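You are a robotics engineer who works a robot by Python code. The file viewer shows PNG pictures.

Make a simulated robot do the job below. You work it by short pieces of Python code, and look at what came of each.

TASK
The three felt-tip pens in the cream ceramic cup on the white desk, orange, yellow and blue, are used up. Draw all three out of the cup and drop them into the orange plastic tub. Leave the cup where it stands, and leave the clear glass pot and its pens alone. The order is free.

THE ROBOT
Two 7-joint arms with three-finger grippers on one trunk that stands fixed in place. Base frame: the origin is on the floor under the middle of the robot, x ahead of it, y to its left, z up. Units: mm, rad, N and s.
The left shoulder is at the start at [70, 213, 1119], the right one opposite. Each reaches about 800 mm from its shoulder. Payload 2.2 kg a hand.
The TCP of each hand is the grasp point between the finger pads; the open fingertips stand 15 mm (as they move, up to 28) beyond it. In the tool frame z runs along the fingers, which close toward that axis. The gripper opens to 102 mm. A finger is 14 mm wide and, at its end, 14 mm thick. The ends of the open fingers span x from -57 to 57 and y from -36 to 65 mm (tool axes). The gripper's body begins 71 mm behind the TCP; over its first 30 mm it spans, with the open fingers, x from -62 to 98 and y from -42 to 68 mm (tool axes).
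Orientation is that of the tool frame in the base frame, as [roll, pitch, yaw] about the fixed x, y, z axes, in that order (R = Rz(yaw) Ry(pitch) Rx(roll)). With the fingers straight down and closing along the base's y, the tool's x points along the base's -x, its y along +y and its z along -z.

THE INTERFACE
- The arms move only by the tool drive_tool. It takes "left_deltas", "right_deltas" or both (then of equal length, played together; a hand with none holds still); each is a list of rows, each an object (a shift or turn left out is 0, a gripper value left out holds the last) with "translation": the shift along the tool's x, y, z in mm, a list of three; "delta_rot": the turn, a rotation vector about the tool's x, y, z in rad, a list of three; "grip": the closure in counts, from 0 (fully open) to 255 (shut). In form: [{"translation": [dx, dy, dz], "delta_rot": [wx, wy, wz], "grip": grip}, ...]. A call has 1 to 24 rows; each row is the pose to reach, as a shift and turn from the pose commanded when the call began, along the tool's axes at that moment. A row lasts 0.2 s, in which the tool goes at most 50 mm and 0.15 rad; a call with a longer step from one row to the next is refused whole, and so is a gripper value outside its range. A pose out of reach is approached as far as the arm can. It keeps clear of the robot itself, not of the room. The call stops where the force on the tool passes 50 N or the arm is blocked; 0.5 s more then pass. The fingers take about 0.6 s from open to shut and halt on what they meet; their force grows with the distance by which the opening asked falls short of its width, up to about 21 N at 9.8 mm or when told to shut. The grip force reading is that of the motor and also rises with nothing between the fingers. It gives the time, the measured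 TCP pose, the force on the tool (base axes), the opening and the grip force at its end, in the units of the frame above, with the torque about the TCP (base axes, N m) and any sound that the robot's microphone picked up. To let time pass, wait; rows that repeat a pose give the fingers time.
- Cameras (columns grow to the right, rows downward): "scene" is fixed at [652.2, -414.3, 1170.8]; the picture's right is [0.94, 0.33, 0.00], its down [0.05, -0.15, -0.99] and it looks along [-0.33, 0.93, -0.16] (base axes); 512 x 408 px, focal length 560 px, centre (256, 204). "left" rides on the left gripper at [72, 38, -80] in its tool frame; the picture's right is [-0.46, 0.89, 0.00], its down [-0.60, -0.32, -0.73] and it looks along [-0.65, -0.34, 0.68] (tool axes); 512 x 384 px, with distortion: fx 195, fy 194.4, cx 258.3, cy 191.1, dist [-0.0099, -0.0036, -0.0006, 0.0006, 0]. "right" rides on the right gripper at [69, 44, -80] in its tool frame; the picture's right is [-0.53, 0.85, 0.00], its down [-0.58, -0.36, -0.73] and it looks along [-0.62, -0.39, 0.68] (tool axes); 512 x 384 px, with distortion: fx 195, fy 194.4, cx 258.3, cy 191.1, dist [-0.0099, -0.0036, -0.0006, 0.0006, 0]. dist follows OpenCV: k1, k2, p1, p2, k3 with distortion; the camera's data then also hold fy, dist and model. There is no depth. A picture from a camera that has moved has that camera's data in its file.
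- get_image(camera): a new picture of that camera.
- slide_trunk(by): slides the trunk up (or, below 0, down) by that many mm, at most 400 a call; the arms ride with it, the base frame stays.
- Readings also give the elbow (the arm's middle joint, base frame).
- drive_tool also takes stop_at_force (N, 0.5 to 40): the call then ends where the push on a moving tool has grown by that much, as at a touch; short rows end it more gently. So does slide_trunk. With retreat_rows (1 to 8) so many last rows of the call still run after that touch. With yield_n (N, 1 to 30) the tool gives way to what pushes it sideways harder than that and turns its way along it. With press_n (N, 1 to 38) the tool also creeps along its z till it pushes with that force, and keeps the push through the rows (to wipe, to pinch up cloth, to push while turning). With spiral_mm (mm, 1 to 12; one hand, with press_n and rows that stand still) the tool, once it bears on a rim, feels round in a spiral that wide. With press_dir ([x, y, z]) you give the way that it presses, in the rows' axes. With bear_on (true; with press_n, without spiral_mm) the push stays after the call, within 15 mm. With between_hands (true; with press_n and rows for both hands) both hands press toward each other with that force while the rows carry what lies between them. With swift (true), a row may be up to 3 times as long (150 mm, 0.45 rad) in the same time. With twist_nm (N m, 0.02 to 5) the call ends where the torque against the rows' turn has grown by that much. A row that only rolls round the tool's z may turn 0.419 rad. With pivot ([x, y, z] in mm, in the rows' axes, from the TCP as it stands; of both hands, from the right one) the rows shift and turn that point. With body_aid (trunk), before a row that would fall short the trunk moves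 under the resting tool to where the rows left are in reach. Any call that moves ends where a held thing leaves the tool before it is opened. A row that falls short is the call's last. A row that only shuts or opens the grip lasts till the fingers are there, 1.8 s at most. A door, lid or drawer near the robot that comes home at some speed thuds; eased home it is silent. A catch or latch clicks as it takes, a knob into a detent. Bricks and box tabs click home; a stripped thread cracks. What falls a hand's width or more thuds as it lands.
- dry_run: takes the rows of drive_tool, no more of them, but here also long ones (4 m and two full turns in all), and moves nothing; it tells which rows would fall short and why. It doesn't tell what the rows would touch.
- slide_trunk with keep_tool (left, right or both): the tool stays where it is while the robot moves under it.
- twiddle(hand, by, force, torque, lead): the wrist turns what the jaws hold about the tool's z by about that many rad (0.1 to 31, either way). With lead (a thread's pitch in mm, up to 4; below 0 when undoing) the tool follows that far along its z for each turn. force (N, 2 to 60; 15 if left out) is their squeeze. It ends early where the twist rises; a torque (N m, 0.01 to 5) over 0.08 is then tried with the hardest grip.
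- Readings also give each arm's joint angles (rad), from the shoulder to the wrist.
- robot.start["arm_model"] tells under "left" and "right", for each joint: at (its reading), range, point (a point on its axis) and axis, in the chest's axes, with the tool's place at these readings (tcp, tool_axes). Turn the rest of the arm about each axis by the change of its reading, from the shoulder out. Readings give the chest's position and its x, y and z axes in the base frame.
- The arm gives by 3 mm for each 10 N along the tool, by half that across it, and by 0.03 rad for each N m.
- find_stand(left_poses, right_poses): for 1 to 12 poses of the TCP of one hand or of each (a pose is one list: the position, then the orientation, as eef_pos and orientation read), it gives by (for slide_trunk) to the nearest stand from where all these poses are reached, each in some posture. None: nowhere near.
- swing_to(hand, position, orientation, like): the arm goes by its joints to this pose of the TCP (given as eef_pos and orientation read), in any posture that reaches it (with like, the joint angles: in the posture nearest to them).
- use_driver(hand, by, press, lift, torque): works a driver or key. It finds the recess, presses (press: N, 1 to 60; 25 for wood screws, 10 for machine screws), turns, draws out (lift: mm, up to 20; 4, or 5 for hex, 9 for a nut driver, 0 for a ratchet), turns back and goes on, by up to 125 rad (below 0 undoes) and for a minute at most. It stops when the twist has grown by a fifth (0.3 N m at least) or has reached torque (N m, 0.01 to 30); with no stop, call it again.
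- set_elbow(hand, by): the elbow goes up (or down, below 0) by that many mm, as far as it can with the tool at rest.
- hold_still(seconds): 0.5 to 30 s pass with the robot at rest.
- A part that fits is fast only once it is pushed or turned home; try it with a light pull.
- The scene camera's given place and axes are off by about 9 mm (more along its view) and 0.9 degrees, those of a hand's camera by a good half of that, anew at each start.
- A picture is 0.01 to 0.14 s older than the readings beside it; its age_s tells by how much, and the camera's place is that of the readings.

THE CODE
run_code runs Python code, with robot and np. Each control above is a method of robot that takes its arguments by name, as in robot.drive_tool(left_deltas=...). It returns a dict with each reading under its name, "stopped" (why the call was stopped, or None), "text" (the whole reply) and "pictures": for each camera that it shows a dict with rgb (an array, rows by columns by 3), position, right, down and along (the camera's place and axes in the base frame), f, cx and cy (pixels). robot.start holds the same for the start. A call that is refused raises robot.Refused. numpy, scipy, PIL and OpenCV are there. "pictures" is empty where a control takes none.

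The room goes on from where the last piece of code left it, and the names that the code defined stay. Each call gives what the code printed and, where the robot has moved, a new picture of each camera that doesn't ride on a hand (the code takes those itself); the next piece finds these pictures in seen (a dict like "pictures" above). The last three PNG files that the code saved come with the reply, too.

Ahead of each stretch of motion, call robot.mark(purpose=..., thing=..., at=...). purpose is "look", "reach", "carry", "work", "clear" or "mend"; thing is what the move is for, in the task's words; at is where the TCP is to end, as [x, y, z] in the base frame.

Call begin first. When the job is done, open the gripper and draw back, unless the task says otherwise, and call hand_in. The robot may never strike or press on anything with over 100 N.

Request:
begin()

```text
The code runs in /workdir/runs/start0.
time_s: 0.0
left_eef_pos: [322.3, 390.8, 1165.3]
left_orientation: [3.141, -0.001, 3.141]
left_force: [0.3, 0.1, 0.7]
left_ft_torque: [0.01, -0.01, -0.02]
left_width: 99.9
left_grip_force: 0.0
left_joint angles: [0.187, 2.155, 0.248, 1.812, 2.26, -1.812, 0.349]
left_elbow: [61.5, 461.9, 1292.1]
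right_eef_pos: [410.0, 51.1, 1202.7]
right_orientation: [3.141, 0.0, 3.141]
right_force: [-0.4, -0.1, -0.8]
right_ft_torque: [-0.02, 0.0, -0.03]
right_width: 99.7
right_grip_force: 0.1
right_joint angles: [2.211, -0.002, -1.443, 1.117, -1.016, 1.93, -1.876]
right_elbow: [310.5, -183.0, 1301.7]
trunk travel left (down, up): [-657.0, 283.0]
chest position: [-0.2, 0.5, 1119.7]
chest axes: [[1.0, 0.0, 0.0], [0.0, 1.0, 0.0], [0.0, 0.0, 1.0]]
at 0 s; pictures: scene
```

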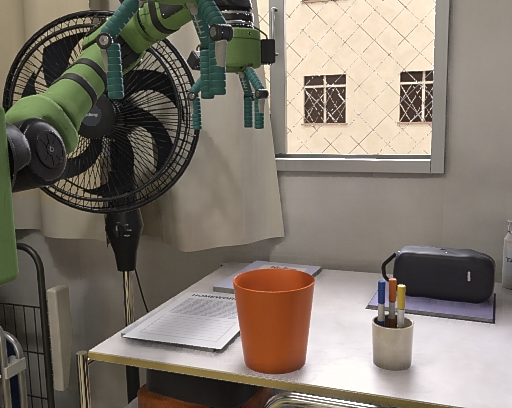

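```python
from PIL import Image
import json
print(robot.start.keys())
for k,v in robot.start.items():
    if k not in('pictures','text'): print(k,v)
def save(p,name,s=2,crop=None):
    im=Image.fromarray(np.asarray(p['rgb']).astype(np.uint8))
    if crop: im=im.crop(crop)
    im=im.resize((int(im.width*s),int(im.height*s)),Image.LANCZOS); im.save(name)
P0={}
for c in ['scene','left','right']:
    r=robot.get_image(camera=c); p=r['pictures'][c]; P0[c]=p
    print(c,{k:v for k,v in p.items() if k!='rgb'})
    save(p,c+'.png')
```

```text
dict_keys(['stopped', 'text', 'time_s', 'left_eef_pos', 'left_orientation', 'left_force', 'left_ft_torque', 'left_width', 'left_grip_force', 'left_joint angles', 'left_elbow', 'right_eef_pos', 'right_orientation', 'right_force', 'right_ft_torque', 'right_width', 'right_grip_force', 'right_joint angles', 'right_elbow', 'trunk travel left (down, up)', 'chest position', 'chest axes', 'pictures', 'arm_model'])
stopped None
time_s 0.0
left_eef_pos [322.3, 390.8, 1165.3]
left_orientation [3.141, -0.001, 3.141]
left_force [0.3, 0.1, 0.7]
left_ft_torque [0.01, -0.01, -0.02]
left_width 99.9
left_grip_force 0.0
left_joint angles [0.187, 2.155, 0.248, 1.812, 2.26, -1.812, 0.349]
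left_elbow [61.5, 461.9, 1292.1]
right_eef_pos [410.0, 51.1, 1202.7]
right_orientation [3.141, 0.0, 3.141]
right_force [-0.4, -0.1, -0.8]
right_ft_torque [-0.02, 0.0, -0.03]
right_width 99.7
right_grip_force 0.1
right_joint angles [2.211, -0.002, -1.443, 1.117, -1.016, 1.93, -1.876]
right_elbow [310.5, -183.0, 1301.7]
trunk travel left (down, up) [-657.0, 283.0]
chest position [-0.2, 0.5, 1119.7]
chest axes [[1.0, 0.0, 0.0], [0.0, 1.0, 0.0], [0.0, 0.0, 1.0]]
arm_model {'left': {'at': [0.18605, 2.15601, 0.24784, 1.81252, 2.2609, -1.81218, 0.34854], 'range': [[-1.15192, 2.96706], [-0.40143, 2.56563], [-2.56563, 2.56563], [0.03491, 2.51327], [-2.86234, 2.86234], [-2.00713, 2.00713], [-3.00197, 3.00197]], 'point': [[70.0, 146.2, 0.0], [70.0, 213.3, 0.0], [60.8, 288.7, 49.1], [65.5, 460.8, 174.6], [150.3, 453.6, 213.7], [323.1, 391.0, 259.0], [323.1, 391.0, 204.0]], 'axis': [[0.0, -1.0, 0.0], [0.9828, 0.0, 0.1849], [0.1021, -0.8336, -0.5428], [0.3904, 0.5355, -0.7489], [-0.9128, 0.331, -0.2392], [-0.3409, -0.9401, 0.0002], [-0.0001, 0.0002, 1.0]], 'slides': [False, False, False, False, False, False, False], 'tcp': [323.1, 390.9, 45.5], 'tool_axes': [[-1.0, -0.0006, -0.0001], [-0.0006, 1.0, -0.0002], [0.0001, -0.0002, -1.0]]}, 'right': {'at': [2.21186, -0.0014, -1.44321, 1.11719, -1.01596, 1.93033, -1.87623], 'range': [[-1.15192, 2.96706], [-0.40143, 2.56563], [-2.56563, 2.56563], [0.03491, 2.51327], [-2.86234, 2.86234], [-2.00713, 2.00713], [-3.00197, 3.00197]], 'point': [[70.0, -146.2, 0.0], [70.0, -213.3, 0.0], [142.5, -213.1, 54.1], [309.5, -184.3, 183.3], [356.3, -117.3, 228.9], [409.7, 51.6, 295.7], [409.7, 51.6, 240.7]], 'axis': [[0.0, -1.0, 0.0], [0.598, 0.0, -0.8015], [0.8015, 0.0014, 0.598], [-0.593, -0.1273, 0.7951], [0.2818, 0.8922, 0.353], [-0.9535, 0.3013, -0.0003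], [0.0007, 0.0011, -1.0]], 'slides': [False, False, False, False, False, False, False], 'tcp': [409.8, 51.8, 82.2], 'tool_axes': [[-1.0, 0.0006, -0.0007], [0.0006, 1.0, 0.0011], [0.0007, 0.0011, -1.0]]}}
scene {'position': array([ 652.2, -414.3, 1170.8]), 'right': array([0.9429, 0.333 , 0.    ]), 'down': array([ 0.054 , -0.1529, -0.9868]), 'along': array([-0.3286,  0.9304, -0.1622]), 'f': 560.5, 'cx': 256.0, 'cy': 204.0, 'age_s': 0.034}
left {'position': array([ 249.8,  428.6, 1245.5]), 'right': array([ 4.628e-01,  8.864e-01, -6.000e-04]), 'down': array([ 0.6035, -0.3147,  0.7327]), 'along': array([ 0.6493, -0.3395, -0.6806]), 'f': 195.0, 'cx': 258.3, 'cy': 191.1, 'fy': 194.4, 'dist': array([-0.0099, -0.0036, -0.0006,  0.0006,  0.    ]), 'model': 'radial', 'age_s': 0.023}
right {'position': array([ 340.1,   94. , 1282.2]), 'right': array([0.534 , 0.8455, 0.0019]), 'down': array([ 0.5763, -0.3657,  0.7309]), 'along': array([ 0.6187, -0.3892, -0.6825]), 'f': 195.0, 'cx': 258.3, 'cy': 191.1, 'fy': 194.4, 'dist': array([-0.0099, -0.0036, -0.0006,  0.0006,  0.    ]), 'model': 'radial', 'age_s': 0.045}
at 0 s; pictures: scene.png, left.png, right.png
```

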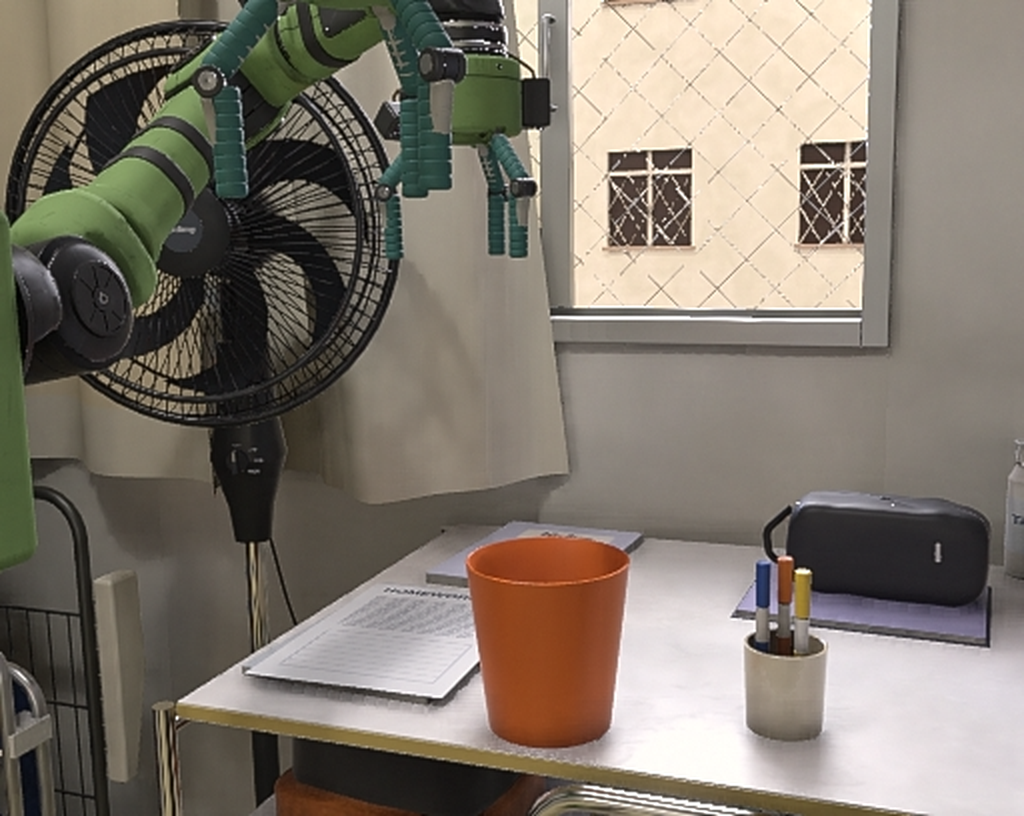

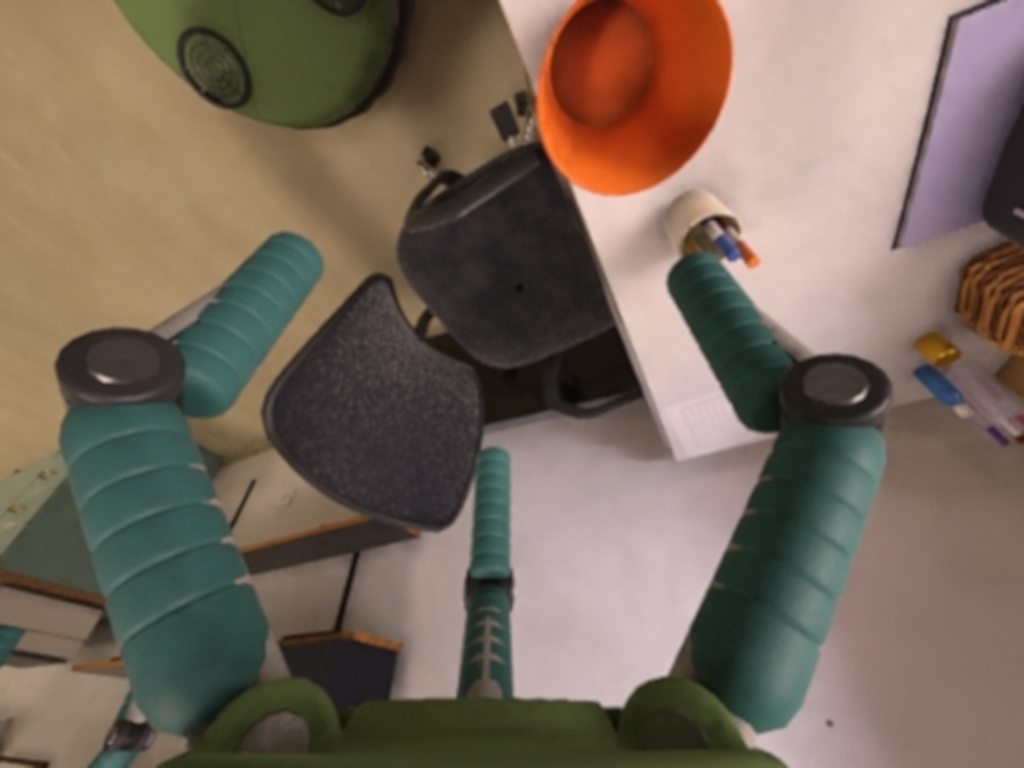

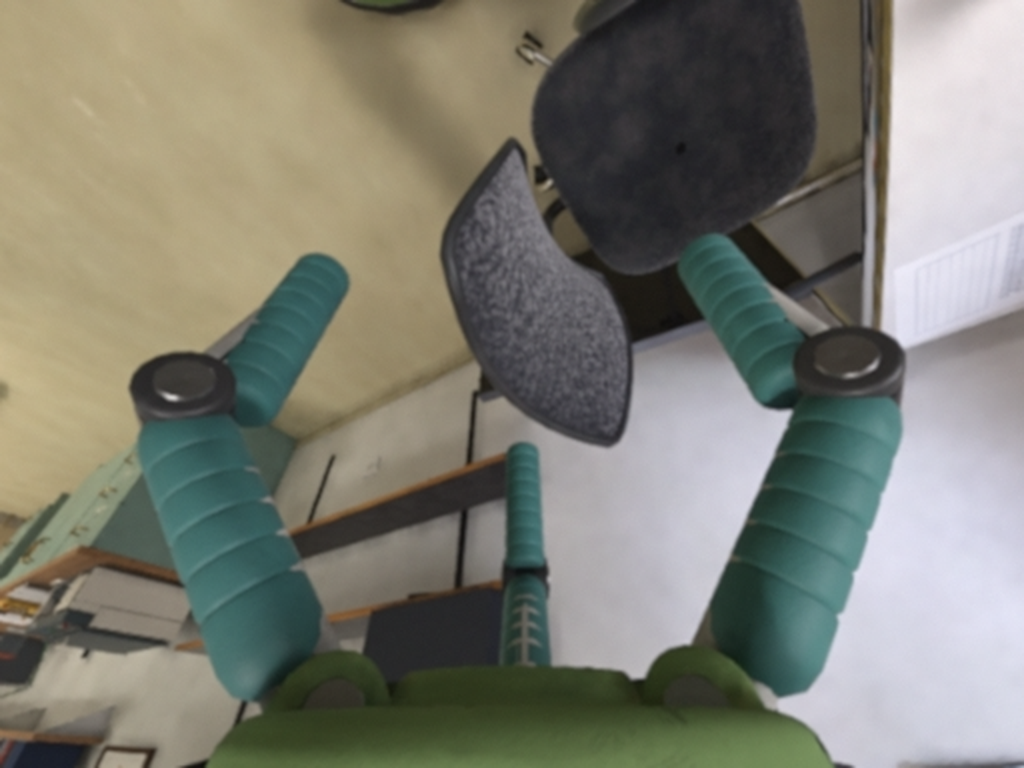

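```python
import cv2
from scipy.spatial.transform import Rotation as Rot
def ray(p,u,v):
    if 'dist' in p:
        K=np.array([[p['f'],0,p['cx']],[0,p['fy'],p['cy']],[0,0,1]])
        x,y=cv2.undistortPoints(np.array([[[u,v]]],float),K,np.array(p['dist'],float))[0,0]
    else: x,y=(u-p['cx'])/p['f'],(v-p['cy'])/p['f']
    d=x*p['right']+y*p['down']+p['along']
    return np.array(p['position']),d/np.linalg.norm(d)
def proj(p,X):
    X=np.atleast_2d(np.array(X,float))-p['position']
    C=np.stack([X@p['right'],X@p['down'],X@p['along']],1)
    if 'dist' in p:
        K=np.array([[p['f'],0,p['cx']],[0,p['fy'],p['cy']],[0,0,1]])
        return cv2.projectPoints(C,np.zeros(3),np.zeros(3),K,np.array(p['dist'],float))[0][:,0]
    return C[:,:2]/C[:,2:]*p['f']+[p['cx'],p['cy']]
def tri(rs):
    A=np.zeros((3,3));b=np.zeros(3)
    for o,d in rs:
        M=np.eye(3)-np.outer(d,d);A+=M;b+=M@o
    X=np.linalg.solve(A,b)
    return X,[float(np.linalg.norm(np.cross(X-o,d))) for o,d in rs]
def onz(p,u,v,z):
    o,d=ray(p,u,v);return o+d*(z-o[2])/d[2]
from PIL import ImageDraw
def zoom(p,name,box,s,step=10,pts=None):
    im=Image.fromarray(np.asarray(p['rgb']).astype(np.uint8)).crop(box)
    im=im.resize((im.width*s,im.height*s),Image.BICUBIC);d=ImageDraw.Draw(im)
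    for u in range((box[0]//step+1)*step,box[2],step):
        x=(u-box[0]+.5)*s;d.line([x,0,x,8],fill='cyan');d.text((x-8,10),str(u),fill='cyan')
    for v in range((box[1]//step+1)*step,box[3],step):
        y=(v-box[1]+.5)*s;d.line([0,y,8,y],fill='cyan');d.text((10,y-5),str(v),fill='cyan')
    if pts is not None:
        for u,v in pts:
            x=(u-box[0]+.5)*s;y=(v-box[1]+.5)*s;d.ellipse([x-1.5,y-1.5,x+1.5,y+1.5],fill='lime')
    im.save(name)
zoom(P0['scene'],'a.png',(350,265,440,380),9)
zoom(P0['left'],'b.png',(320,85,400,150),12)
zoom(P0['scene'],'c.png',(220,255,330,385),7)
```

```text
at 0 s; pictures: a.png, b.png, c.png
```

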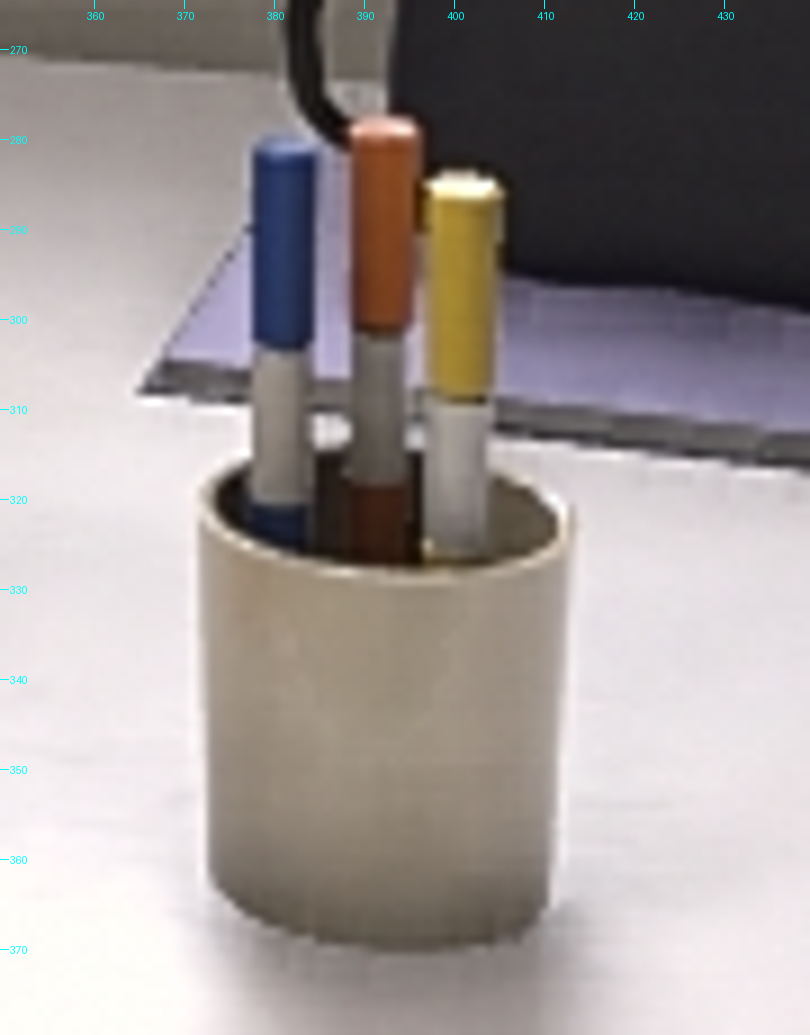

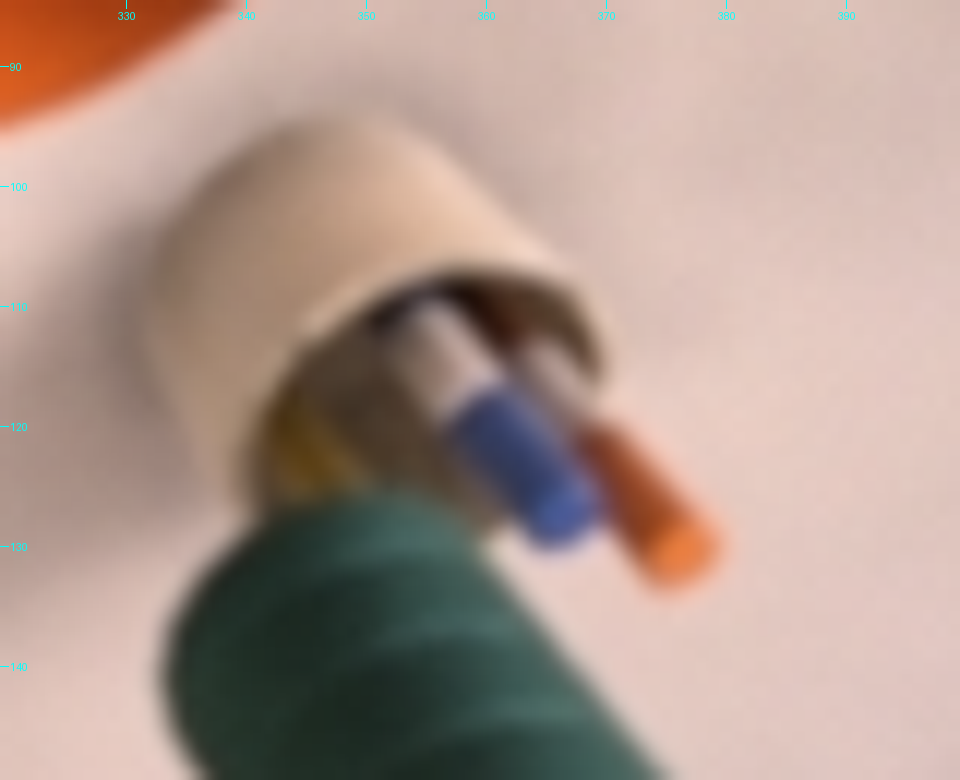

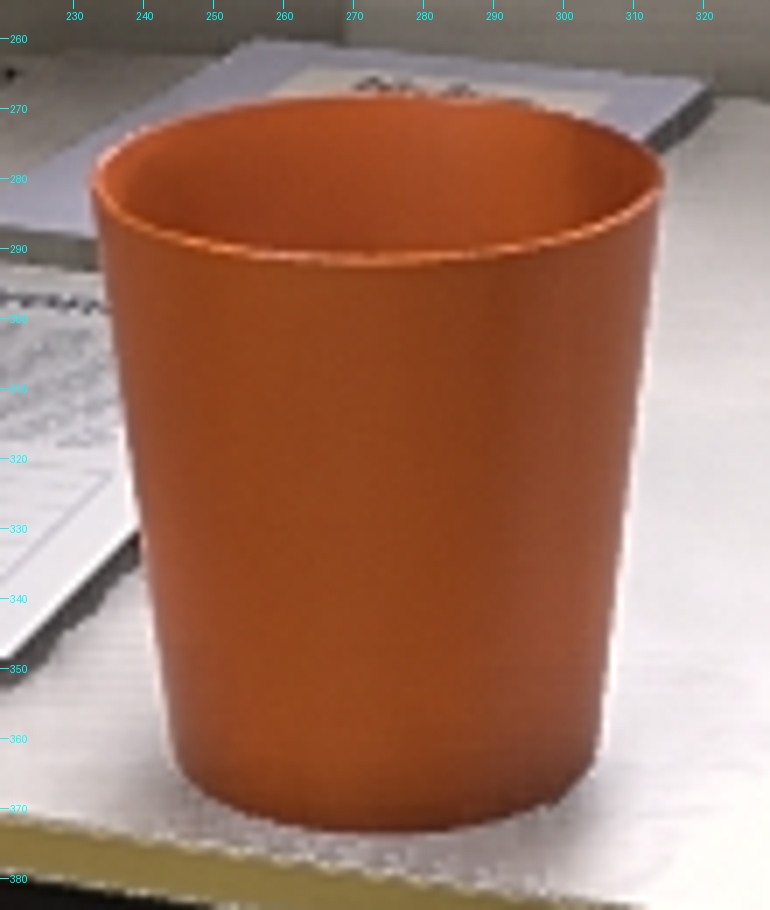

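```python
np.set_printoptions(precision=3,suppress=True)
S,L=P0['scene'],P0['left']
print('blue',tri([ray(S,381.2,280.7),ray(L,366,127.3)]))
print('orange',tri([ray(S,392.2,278.7),ray(L,376.2,130.3)]))
print('blue capend',tri([ray(S,380.8,302.3),ray(L,359.3,119.6)]))
print('orange capend',tri([ray(S,391.7,300.7),ray(L,368.8,121.5)]))
print('cup rim',tri([ray(S,392.3,320.7),ray(L,354.7,119)]))
for z in (900,890,880,870): print(z,onz(S,401,285,z))
print('tub bottom',tri([ray(S,274.3,361),ray(L,301,32)]))
zoom(L,'b.png',(255,0,385,110),8)
```

```text
blue (array([539.945, 533.41 , 879.078]), [7.571036855972167, 7.5710368559722205])
orange (array([556.892, 551.664, 879.088]), [7.334744189346693, 7.334744189346689])
blue capend (array([541.159, 532.304, 841.458]), [6.828335940882806, 6.828335940882722])
orange capend (array([557.481, 551.293, 839.619]), [7.22276989168432, 7.222769891684402])
cup rim (array([559.897, 531.769, 809.292]), [9.246617438553297, 9.246617438553443])
900 [583.906 469.203 900.   ]
890 [581.384 501.828 890.   ]
880 [578.862 534.454 880.   ]
870 [576.34 567.08 870.  ]
tub bottom (array([360.906, 478.838, 730.746]), [10.07966767992942, 10.079667679929537])
at 0 s; pictures: b.png
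```

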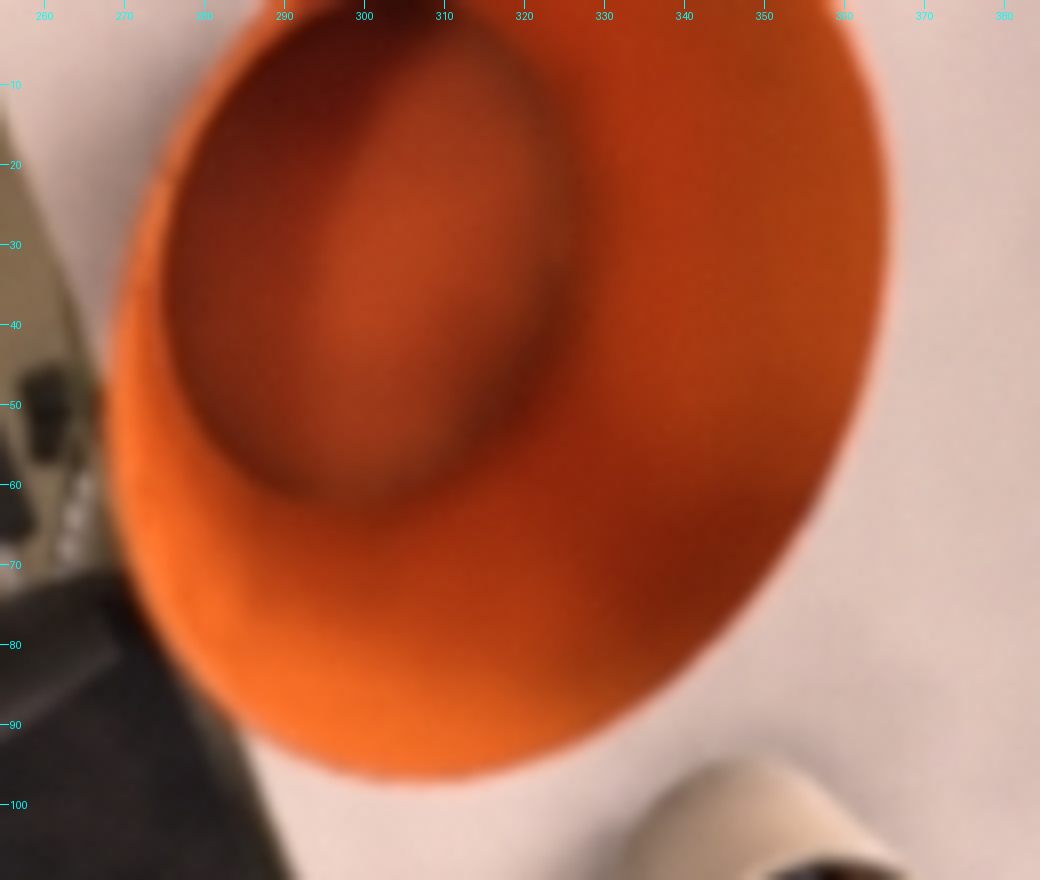

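```python
def Rof(o): return Rot.from_euler('xyz',o).as_matrix()
def tips(pos,ori,r=57,z=15):
    R=Rof(ori)
    return np.array([np.array(pos)+R@np.array([r*np.cos(a),r*np.sin(a),z]) for a in np.radians([90,210,330])])
st=robot.start
TL=tips(st['left_eef_pos'],st['left_orientation']);TR=tips(st['right_eef_pos'],st['right_orientation'])
print(proj(S,TL),proj(S,TR))
zoom(S,'a.png',(95,20,285,140),6,pts=np.vstack([proj(S,TL),proj(S,TR)]))
pts=np.vstack([proj(L,tips(st['left_eef_pos'],st['left_orientation'],z=z)) for z in (15,8,0,-10,-20,-30)])
zoom(L,'b.png',(20,90,460,330),3,step=20,pts=pts)
```

```text
[[241.302 124.611]
 [251.925 126.17 ]
 [190.748 125.558]] [[201.853  94.8  ]
 [212.369  91.358]
 [110.793  92.693]]
at 0 s; pictures: a.png, b.png
```

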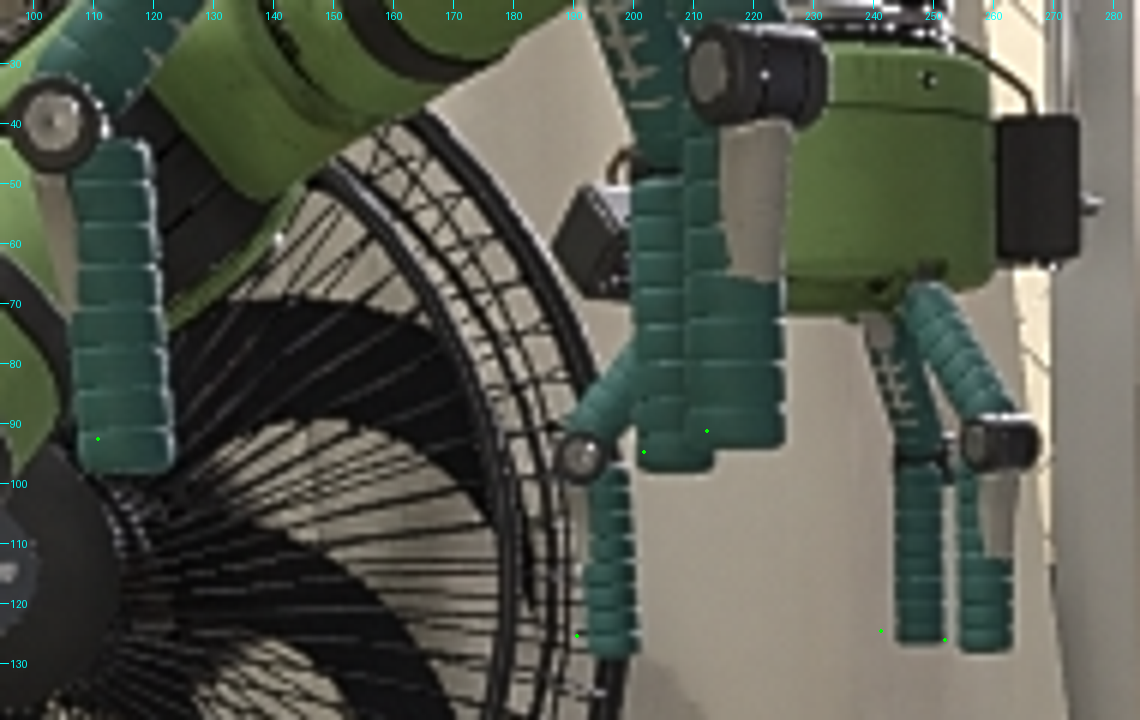

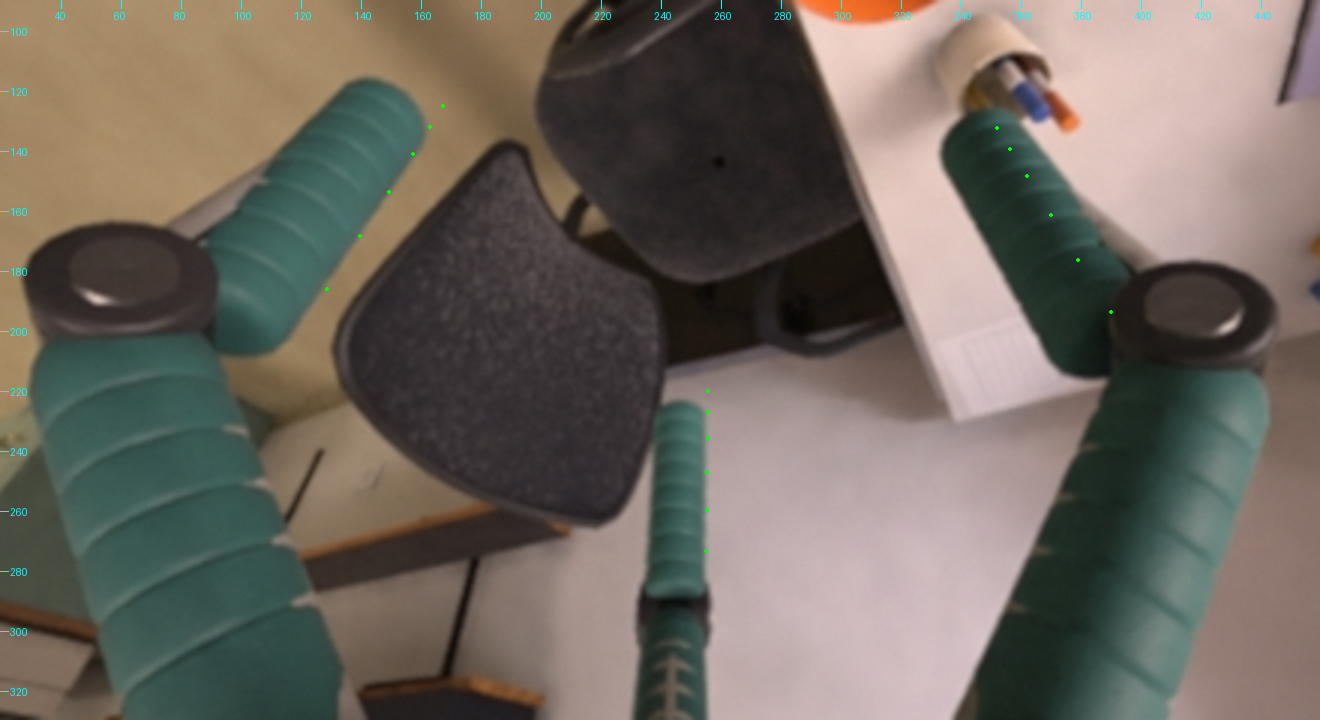

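```python
def avgimg(c,n=6):
    ps=[robot.get_image(camera=c)['pictures'][c] for _ in range(n)]
    p=dict(ps[-1]);p['rgb']=np.mean([q['rgb'] for q in ps],0);return p
L0=avgimg('left');S0=avgimg('scene')
zoom(L0,'a.png',(70,105,180,215),9)
zoom(L0,'b.png',(315,110,425,220),9)
zoom(L0,'c.png',(205,210,295,310),9)
```

```text
at 0 s; pictures: a.png, b.png, c.png
```

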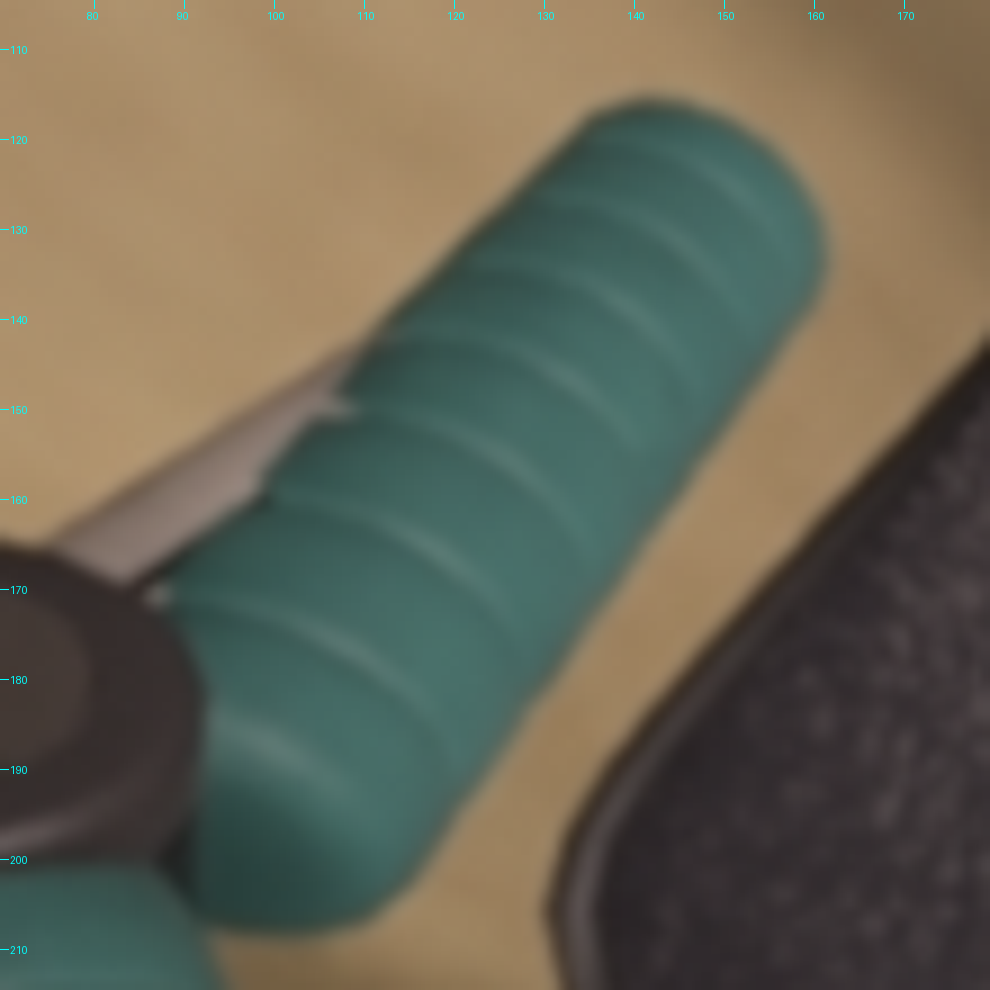

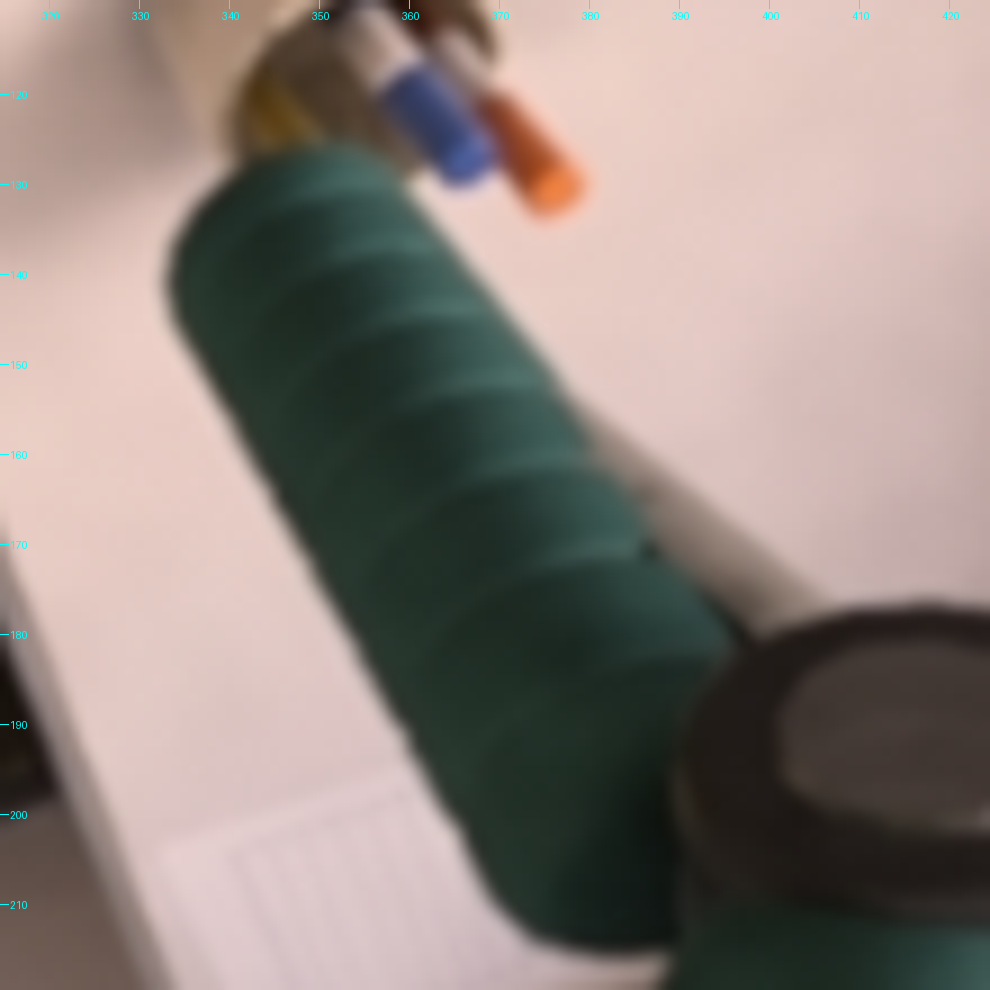

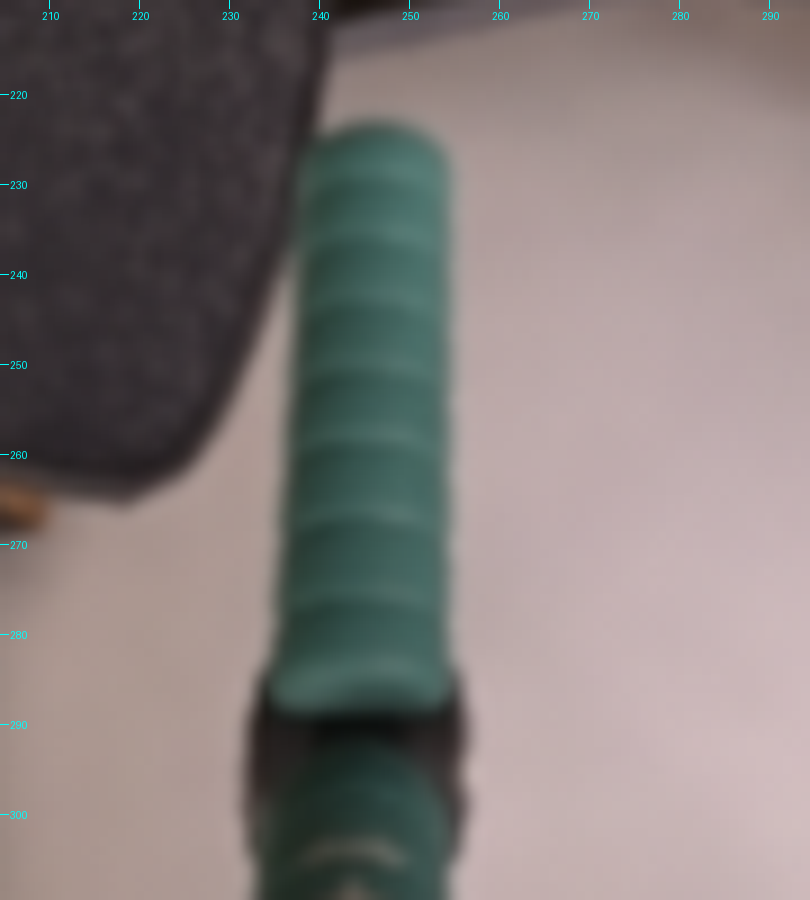

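```python
from scipy.optimize import least_squares
def zp(box,s,l): return [(box[0]+x/s-.5,box[1]+y/s-.5) for x,y in l]
E={330:zp((70,105),9,[(560,150),(470,235),(390,315),(790,325),(700,455),(600,600),(500,745),(440,835)]),
   90:zp((315,110),9,[(430,212),(500,305),(555,380),(185,350),(250,455),(330,600),(400,725),(465,850)]),
   210:zp((205,210),9,[(293,300),(285,450),(275,620),(452,200),(451,400),(450,620)])}
Tp={330:zp((70,105),9,[(650,95),(720,110),(780,150),(815,200),(828,255)]),
    90:zp((315,110),9,[(167,280),(190,215),(240,167),(320,143)]),
    210:zp((205,210),9,[(380,120),(430,137),(325,135)])}
R0=Rof(st['left_eef_pos'] and st['left_orientation']);p0=np.array(st['left_eef_pos'])
def corr(p,c):
    # c: rotvec, shift in the camera's own axes
    q=dict(p);M=np.stack([p['right'],p['down'],p['along']],1)
    M2=M@Rot.from_rotvec(c[:3]).as_matrix()
    q['right'],q['down'],q['along']=M2.T;q['position']=p['position']+M@c[3:6];return q
def fingres(c,rr=57):
    q=corr(L0,c);res=[]
    for a in E:
        ctr=rr*np.array([np.cos(np.radians(a)),np.sin(np.radians(a))])
        for u,v in E[a]:
            o,d=ray(q,u,v);o=R0.T@(o-p0);d=R0.T@d
            n=np.array([-d[1],d[0]]);n/=np.linalg.norm(n)
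            res.append((abs((ctr-o[:2])@n)-7)/0.3)
        for u,v in Tp[a]:
            o,d=ray(q,u,v);o=R0.T@(o-p0);d=R0.T@d
            x=o+d*(14.2-o[2])/d[2];res.append((np.linalg.norm(x[:2]-ctr)-6.8)/0.8)
    return np.array(res)
f=least_squares(lambda x:np.r_[fingres(x[:6],x[6]),x[:3]/0.008,x[3:6]/4,(x[6]-57)/.5],np.r_[np.zeros(6),57])
print(f.x,f.fun)
cL=f.x[:6]
obsS=np.array([(247.7,126.6),(258.8,127.7),(196.6,128.6),(207.0,97.7),(216.8,93.8),(115.4,98.0)])
TT=np.vstack([TL,TR])
pairs={'blue':((381.2,280.7),(366,127.3)),'orange':((392.2,278.7),(376.2,130.3)),'tub':((274.3,360.5),(301,32))}
def res(x):
    cl,cs=x[:6],x[6:12];r=[fingres(cl,x[12]),cl[:3]/.008,cl[3:]/4,cs[:3]/.012,cs[3:]/np.array([7,7,12]),[(x[12]-57)/.5]]
    s=corr(S0,cs);l=corr(L0,cl)
    r.append((proj(s,TT)-obsS).ravel()/.8)
    for i,k in enumerate(pairs):
        X=x[13+3*i:16+3*i];w=.5 if k!='tub' else 2
        r+= [(proj(s,X)[0]-pairs[k][0])/w,(proj(l,X)[0]-pairs[k][1])/w]
    return np.concatenate(r)
g=least_squares(res,np.r_[cL,np.zeros(6),57,540,533,879,557,552,879,361,479,730],x_scale='jac')
print(g.x,g.fun[-24:])
cL,cS=g.x[:6],g.x[6:12]
s=corr(S0,cS);l=corr(L0,cL)
print(onz(s,401,285,g.x[15]))
```

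```text
[-0.003  0.07   0.012 -7.887 -4.372 30.474 41.357] [ 16.878  18.504  19.544 -12.645 -10.76   -9.033  -7.573  -6.912   5.925
   2.79   -0.266  -2.038  -1.43   -8.128  -8.377  -8.681   0.212  -0.666
  -0.649  -0.756  -0.382   0.148   0.218  -0.099  -1.295  13.164  14.205
  15.43  -22.001 -19.731 -17.628  -1.072  -1.504   4.369  -0.421   8.755
   1.489  -1.972  -1.093   7.619 -31.286]
[ -0.056   0.012  -0.005   3.287 -10.691  47.873   0.001  -0.014   0.004
   1.708  -2.904   4.223  43.539 536.268 503.476 896.624 551.909 519.864
 896.621 378.912 444.774 759.999] [-0.299  0.161 -0.989  0.876  0.094 -0.648 -0.041  0.211  0.378  1.206
 -0.113 -1.728  0.114 -0.102 -0.095 -0.136 -0.241  0.231  0.201  0.301
  2.814 -0.703 -2.307 -1.764]
[569.561 489.613 896.624]
at 0 s; pictures: none, as the robot has not moved
```

```python
f=least_squares(lambda x:np.r_[fingres(x[:6],x[6]),x[:3]/0.008,x[3:6]/4,(x[6]-57)/.5],np.r_[0,0,0,7,0,0,57],x_scale='jac')
print(f.x,f.fun)
cL=f.x[:6]
g=least_squares(res,np.r_[cL,np.zeros(6),57,540,533,879,557,552,879,361,479,730],x_scale='jac')
print(g.x,g.fun[-24:])
cL,cS=g.x[:6],g.x[6:12]
s=corr(S0,cS);l=corr(L0,cL)
print(onz(s,401,285,g.x[15]))
```

```text
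[-0.009  0.013 -0.002  5.207 -1.245 -0.349 59.546] [-3.186 -1.543 -0.612  1.117 -0.281 -1.573 -2.697 -3.119 -2.476 -3.399
 -2.88  -1.598  0.487 -1.799 -1.004 -0.59   2.253 -0.23  -1.836 -3.165
 -3.75   0.431 -2.561 -4.018 -3.227  0.555 -0.205 -0.712 -0.71  -0.651
 -0.582 -6.66  -0.508  0.27  -1.083  1.58  -0.209  1.302 -0.311 -0.087
  5.093]
[ -0.007   0.011  -0.003   5.42   -0.995  -0.323   0.002  -0.014   0.008
   1.746  -2.206   3.931  59.517 530.805 537.194 885.354 547.3   555.255
 885.387 355.181 480.816 737.954] [-0.191  0.204 -0.882  0.803  0.242 -0.381 -0.057  0.176  0.332  0.956
 -0.024 -1.384  0.089 -0.074 -0.079 -0.111  0.197 -0.177 -0.177 -0.258
  0.054 -0.013 -0.049 -0.037]
[565.404 522.475 885.354]
at 0 s; pictures: none, as the robot has not moved
```

```python
def fingres(c,m):
    rr,rad,tilt,zt=m
    q=corr(L0,c);res=[]
    for a in E:
        e=np.array([np.cos(np.radians(a)),np.sin(np.radians(a)),0]);ctr=rr*e+[0,0,15];ax=e*tilt+[0,0,1]
        for u,v in E[a]:
            o,d=ray(q,u,v);o=R0.T@(o-p0);d=R0.T@d
            n=np.cross(d,ax);n/=np.linalg.norm(n)
            res.append((abs((ctr-o)@n)-rad)/0.3)
        for u,v in Tp[a]:
            o,d=ray(q,u,v);o=R0.T@(o-p0);d=R0.T@d
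            x=o+d*(zt-o[2])/d[2];res.append((np.linalg.norm(x[:2]-ctr[:2])-rad+.2)/0.8)
    return np.r_[res,(rr-57.5)/1,(rad-7)/.5,tilt/.05,(zt-14)/1]
f=least_squares(lambda x:np.r_[fingres(x[:6],x[6:]),x[:3]/0.008,x[3:6]/4],np.r_[0,0,0,7,0,0,57,7,0,14],x_scale='jac')
print(f.x,f.fun)
def res(x):
    cl,cs=x[:6],x[6:12];r=[fingres(cl,x[12:16]),cl[:3]/.008,cl[3:]/4,cs[:3]/.012,cs[3:]/np.array([7,7,12])]
    s=corr(S0,cs);l=corr(L0,cl)
    r.append((proj(s,TT)-obsS).ravel()/.8)
    for i,k in enumerate(pairs):
        X=x[16+3*i:19+3*i];w=.5 if k!='tub' else 2
        r+= [(proj(s,X)[0]-pairs[k][0])/w,(proj(l,X)[0]-pairs[k][1])/w]
    return np.concatenate(r)
g=least_squares(res,np.r_[f.x[:6],np.zeros(6),f.x[6:],540,533,879,557,552,879,361,479,730],x_scale='jac')
print(g.x,g.fun[-24:])
cL,cS=g.x[:6],g.x[6:12]
s=corr(S0,cS);l=corr(L0,cL)
B,O,Y=g.x[16:19],g.x[19:22],onz(s,401,285,g.x[18]);print(B,O,Y)
def Rdown(yaw,tilt=0,az=0):
    # yaw about vertical from start orientation; tilt leans fingers outward toward azimuth az
    a=np.radians(az)
    return Rot.from_rotvec(np.radians(tilt)*np.array([np.sin(a),-np.cos(a),0])).as_matrix()@Rot.from_euler('z',yaw,degrees=True).as_matrix()@np.diag([-1,1,-1])
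def eul(R): return [float(v) for v in Rot.from_matrix(R).as_euler('xyz')]
for n,X in (('B',B),('O',O),('Y',Y)):
  for t in (0,4,8):
    r=robot.find_stand(left_poses=[list(map(float,X+[0,0,dz]))+eul(Rdown(0,t,34)) for dz in (-10,80)])
    print(n,t,r['text'])
```

```text
[-0.034  0.012 -0.004  5.088 -5.219  3.05  57.237  6.649 -0.055 13.642] [-0.595  0.057  0.204 -0.189 -0.046  0.096  0.178  0.407 -0.54  -1.094
 -1.334 -1.298 -0.415  0.572  0.402  0.132  1.083 -0.091 -0.221 -0.46
 -0.111 -0.601 -1.835 -1.738 -0.997  1.164  0.598  0.275  0.008  0.284
  0.561 -4.988  0.777  1.447 -0.263 -0.702 -1.104 -0.358 -4.235  1.548
 -0.482  1.272 -1.305  0.763]
[ -0.03    0.009  -0.006   5.425  -4.992   3.789   0.002  -0.014   0.003
   1.918  -2.603   3.738  57.028   6.604  -0.052  14.065 533.274 530.896
 888.927 549.604 548.735 889.051 361.661 472.363 743.318] [-0.3    0.374 -1.019  1.084  0.122 -0.536 -0.037  0.281  0.331  1.245
 -0.006 -1.845  0.192 -0.163 -0.169 -0.241  0.234 -0.214 -0.206 -0.308
  0.368 -0.091 -0.328 -0.251]
[533.274 530.896 888.927] [549.604 548.735 889.051] [567.525 516.497 888.927]
B 0 by: None
B 4 by: 0.0
B 8 by: 0.0
O 0 by: None
O 4 by: None
O 8 by: None
Y 0 by: None
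Y 4 by: None
Y 8 by: None
at 0 s; pictures: scene
```

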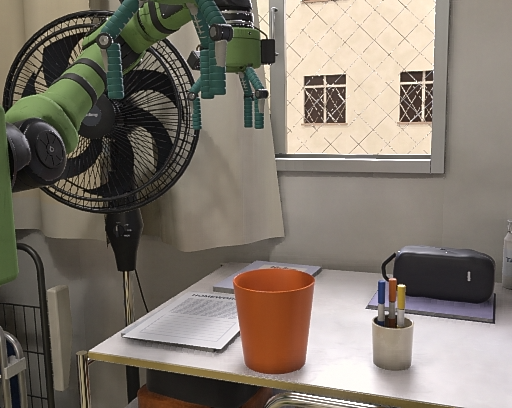

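```python
am=st['arm_model']['left'];qa=np.array(am['at']);rng=np.array(am['range'])
def fk(q,chest=np.array(st['chest position'])):
    R=np.eye(3);t=np.zeros(3);pts=[]
    for i in range(7):
        p=np.array(am['point'][i]);a=np.array(am['axis'][i]);a=a/np.linalg.norm(a)
        pts.append(R@p+t+chest)
        Ri=Rot.from_rotvec(a*(q[i]-qa[i])).as_matrix()
        t=t+R@(p-Ri@p);R=R@Ri
    return R@np.array(am['tcp'])+t+chest,R@np.array(am['tool_axes']).T,np.array(pts)
for q4 in (0.035,.2,.3,.4,.5,.6,.7,.8,1):
    q=qa.copy();q[3]=q4;_,_,pp=fk(q);print(q4,np.linalg.norm(pp[5]-pp[1]))
for n,X in (('B',B),('O',O),('Y',Y)):
  for t in (0,2,4,6,8,10,12,15,20):
    r=robot.find_stand(left_poses=[list(map(float,X+[0,0,dz]))+eul(Rdown(0,t,34)) for dz in (0,)])
    w=X-213.5*Rdown(0,t,34)[:,2]
    print(n,t,r['text'],round(np.linalg.norm(w-[70,213.8,1119.7])))
```

```text
0.035 580.9044414252261
0.2 582.8379496738953
0.3 582.082946138441
0.4 579.875318351573
0.5 576.2206104164253
0.6 571.1280014345876
0.7 564.6102838226933
0.8 556.6838331976801
1 536.687913227936
B 0 by: None 562
B 2 by: None 554
B 4 by: 0.0 547
B 6 by: 0.0 539
B 8 by: 0.0 532
B 10 by: 0.0 525
B 12 by: 0.0 517
B 15 by: 0.0 507
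B 20 by: 0.0 489
O 0 by: None 585
O 2 by: None 578
O 4 by: None 570
O 6 by: None 563
O 8 by: None 556
O 10 by: 0.0 548
O 12 by: 0.0 541
O 15 by: 0.0 530
O 20 by: 0.0 513
Y 0 by: None 583
Y 2 by: None 575
Y 4 by: None 568
Y 6 by: None 560
Y 8 by: 0.0 553
Y 10 by: 0.0 546
Y 12 by: 0.0 538
Y 15 by: 0.0 528
Y 20 by: 0.0 510
at 0 s; pictures: scene
```

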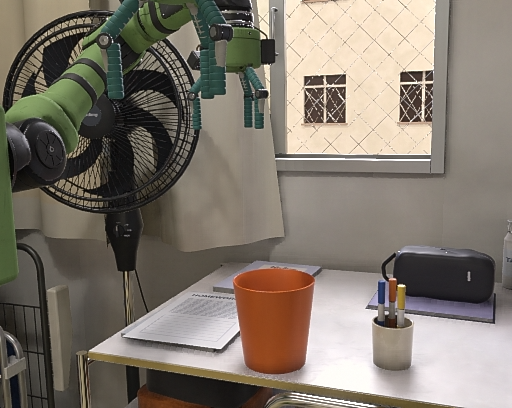

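```python
cmdP=p0.copy();cmdR=R0.copy()
def rows_for(poses,grips=None):
    out=[]
    for i,(P,R) in enumerate(poses):
        d={'translation':[float(v) for v in cmdR.T@(np.array(P)-cmdP)],'delta_rot':[float(v) for v in Rot.from_matrix(cmdR.T@R).as_rotvec()]}
        if grips is not None and grips[i] is not None: d['grip']=int(round(grips[i]))
        out.append(d)
    return out
for n,X in (('B',B),('O',O),('Y',Y)):
  for t in (0,3,6,9):
    R=Rdown(0,t,34)
    r=robot.dry_run(left_deltas=rows_for([(X+[0,0,60],R),(X+[0,0,-5],R),(X+[0,0,85],R)]))
    print(n,t,r['text'])
```

```text
B 0 left hand would fall short: row 2 (row 2: joint 1, 5 at its end (1 is at the shoulder); short by 10.0 mm and 0.0 rad; another posture of the arm reaches the last pose; with body_aid the robot looks for a place from which the rows are in reach)
B 3 every row is in reach
B 6 every row is in reach
B 9 every row is in reach
O 0 left hand would fall short: row 1, 2, 3 (row 1: joint 1 at its end (1 is at the shoulder); short by 17.0 mm and 0.0 rad; no clear posture reaches the last pose from here; it does with the tool turned by [0.192, -0.192, 0.0] rad about the base axes; with body_aid the robot looks for a place from which the rows are in reach)
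O 3 left hand would fall short: row 2 (row 2: joint 1, 5 at its end (1 is at the shoulder); short by 66.0 mm and 0.0 rad; another posture of the arm reaches the last pose; with body_aid the robot looks for a place from which the rows are in reach)
O 6 left hand would fall short: row 2 (row 2: joint 1, 5 at its end (1 is at the shoulder); short by 11.0 mm and 0.0 rad; another posture of the arm reaches the last pose; with body_aid the robot looks for a place from which the rows are in reach)
O 9 every row is in reach
Y 0 left hand would fall short: row 1, 2, 3 (row 1: joint 1, 2, 5 at its end (1 is at the shoulder); short by 13.0 mm and 0.0 rad; the last pose is in reach with the trunk moved by 50.0 mm; with body_aid the robot looks for a place from which the rows are in reach)
Y 3 left hand would fall short: row 2 (row 2: joint 1, 2, 5 at its end (1 is at the shoulder); short by 55.0 mm and 0.0 rad; another posture of the arm reaches the last pose; with body_aid the robot looks for a place from which the rows are in reach)
Y 6 left hand would fall short: row 2 (row 2: joint 1, 2, 5 at its end (1 is at the shoulder); short by 11.0 mm and 0.0 rad; another posture of the arm reaches the last pose; with body_aid the robot looks for a place from which the rows are in reach)
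Y 9 every row is in reach
at 0 s; pictures: scene
```

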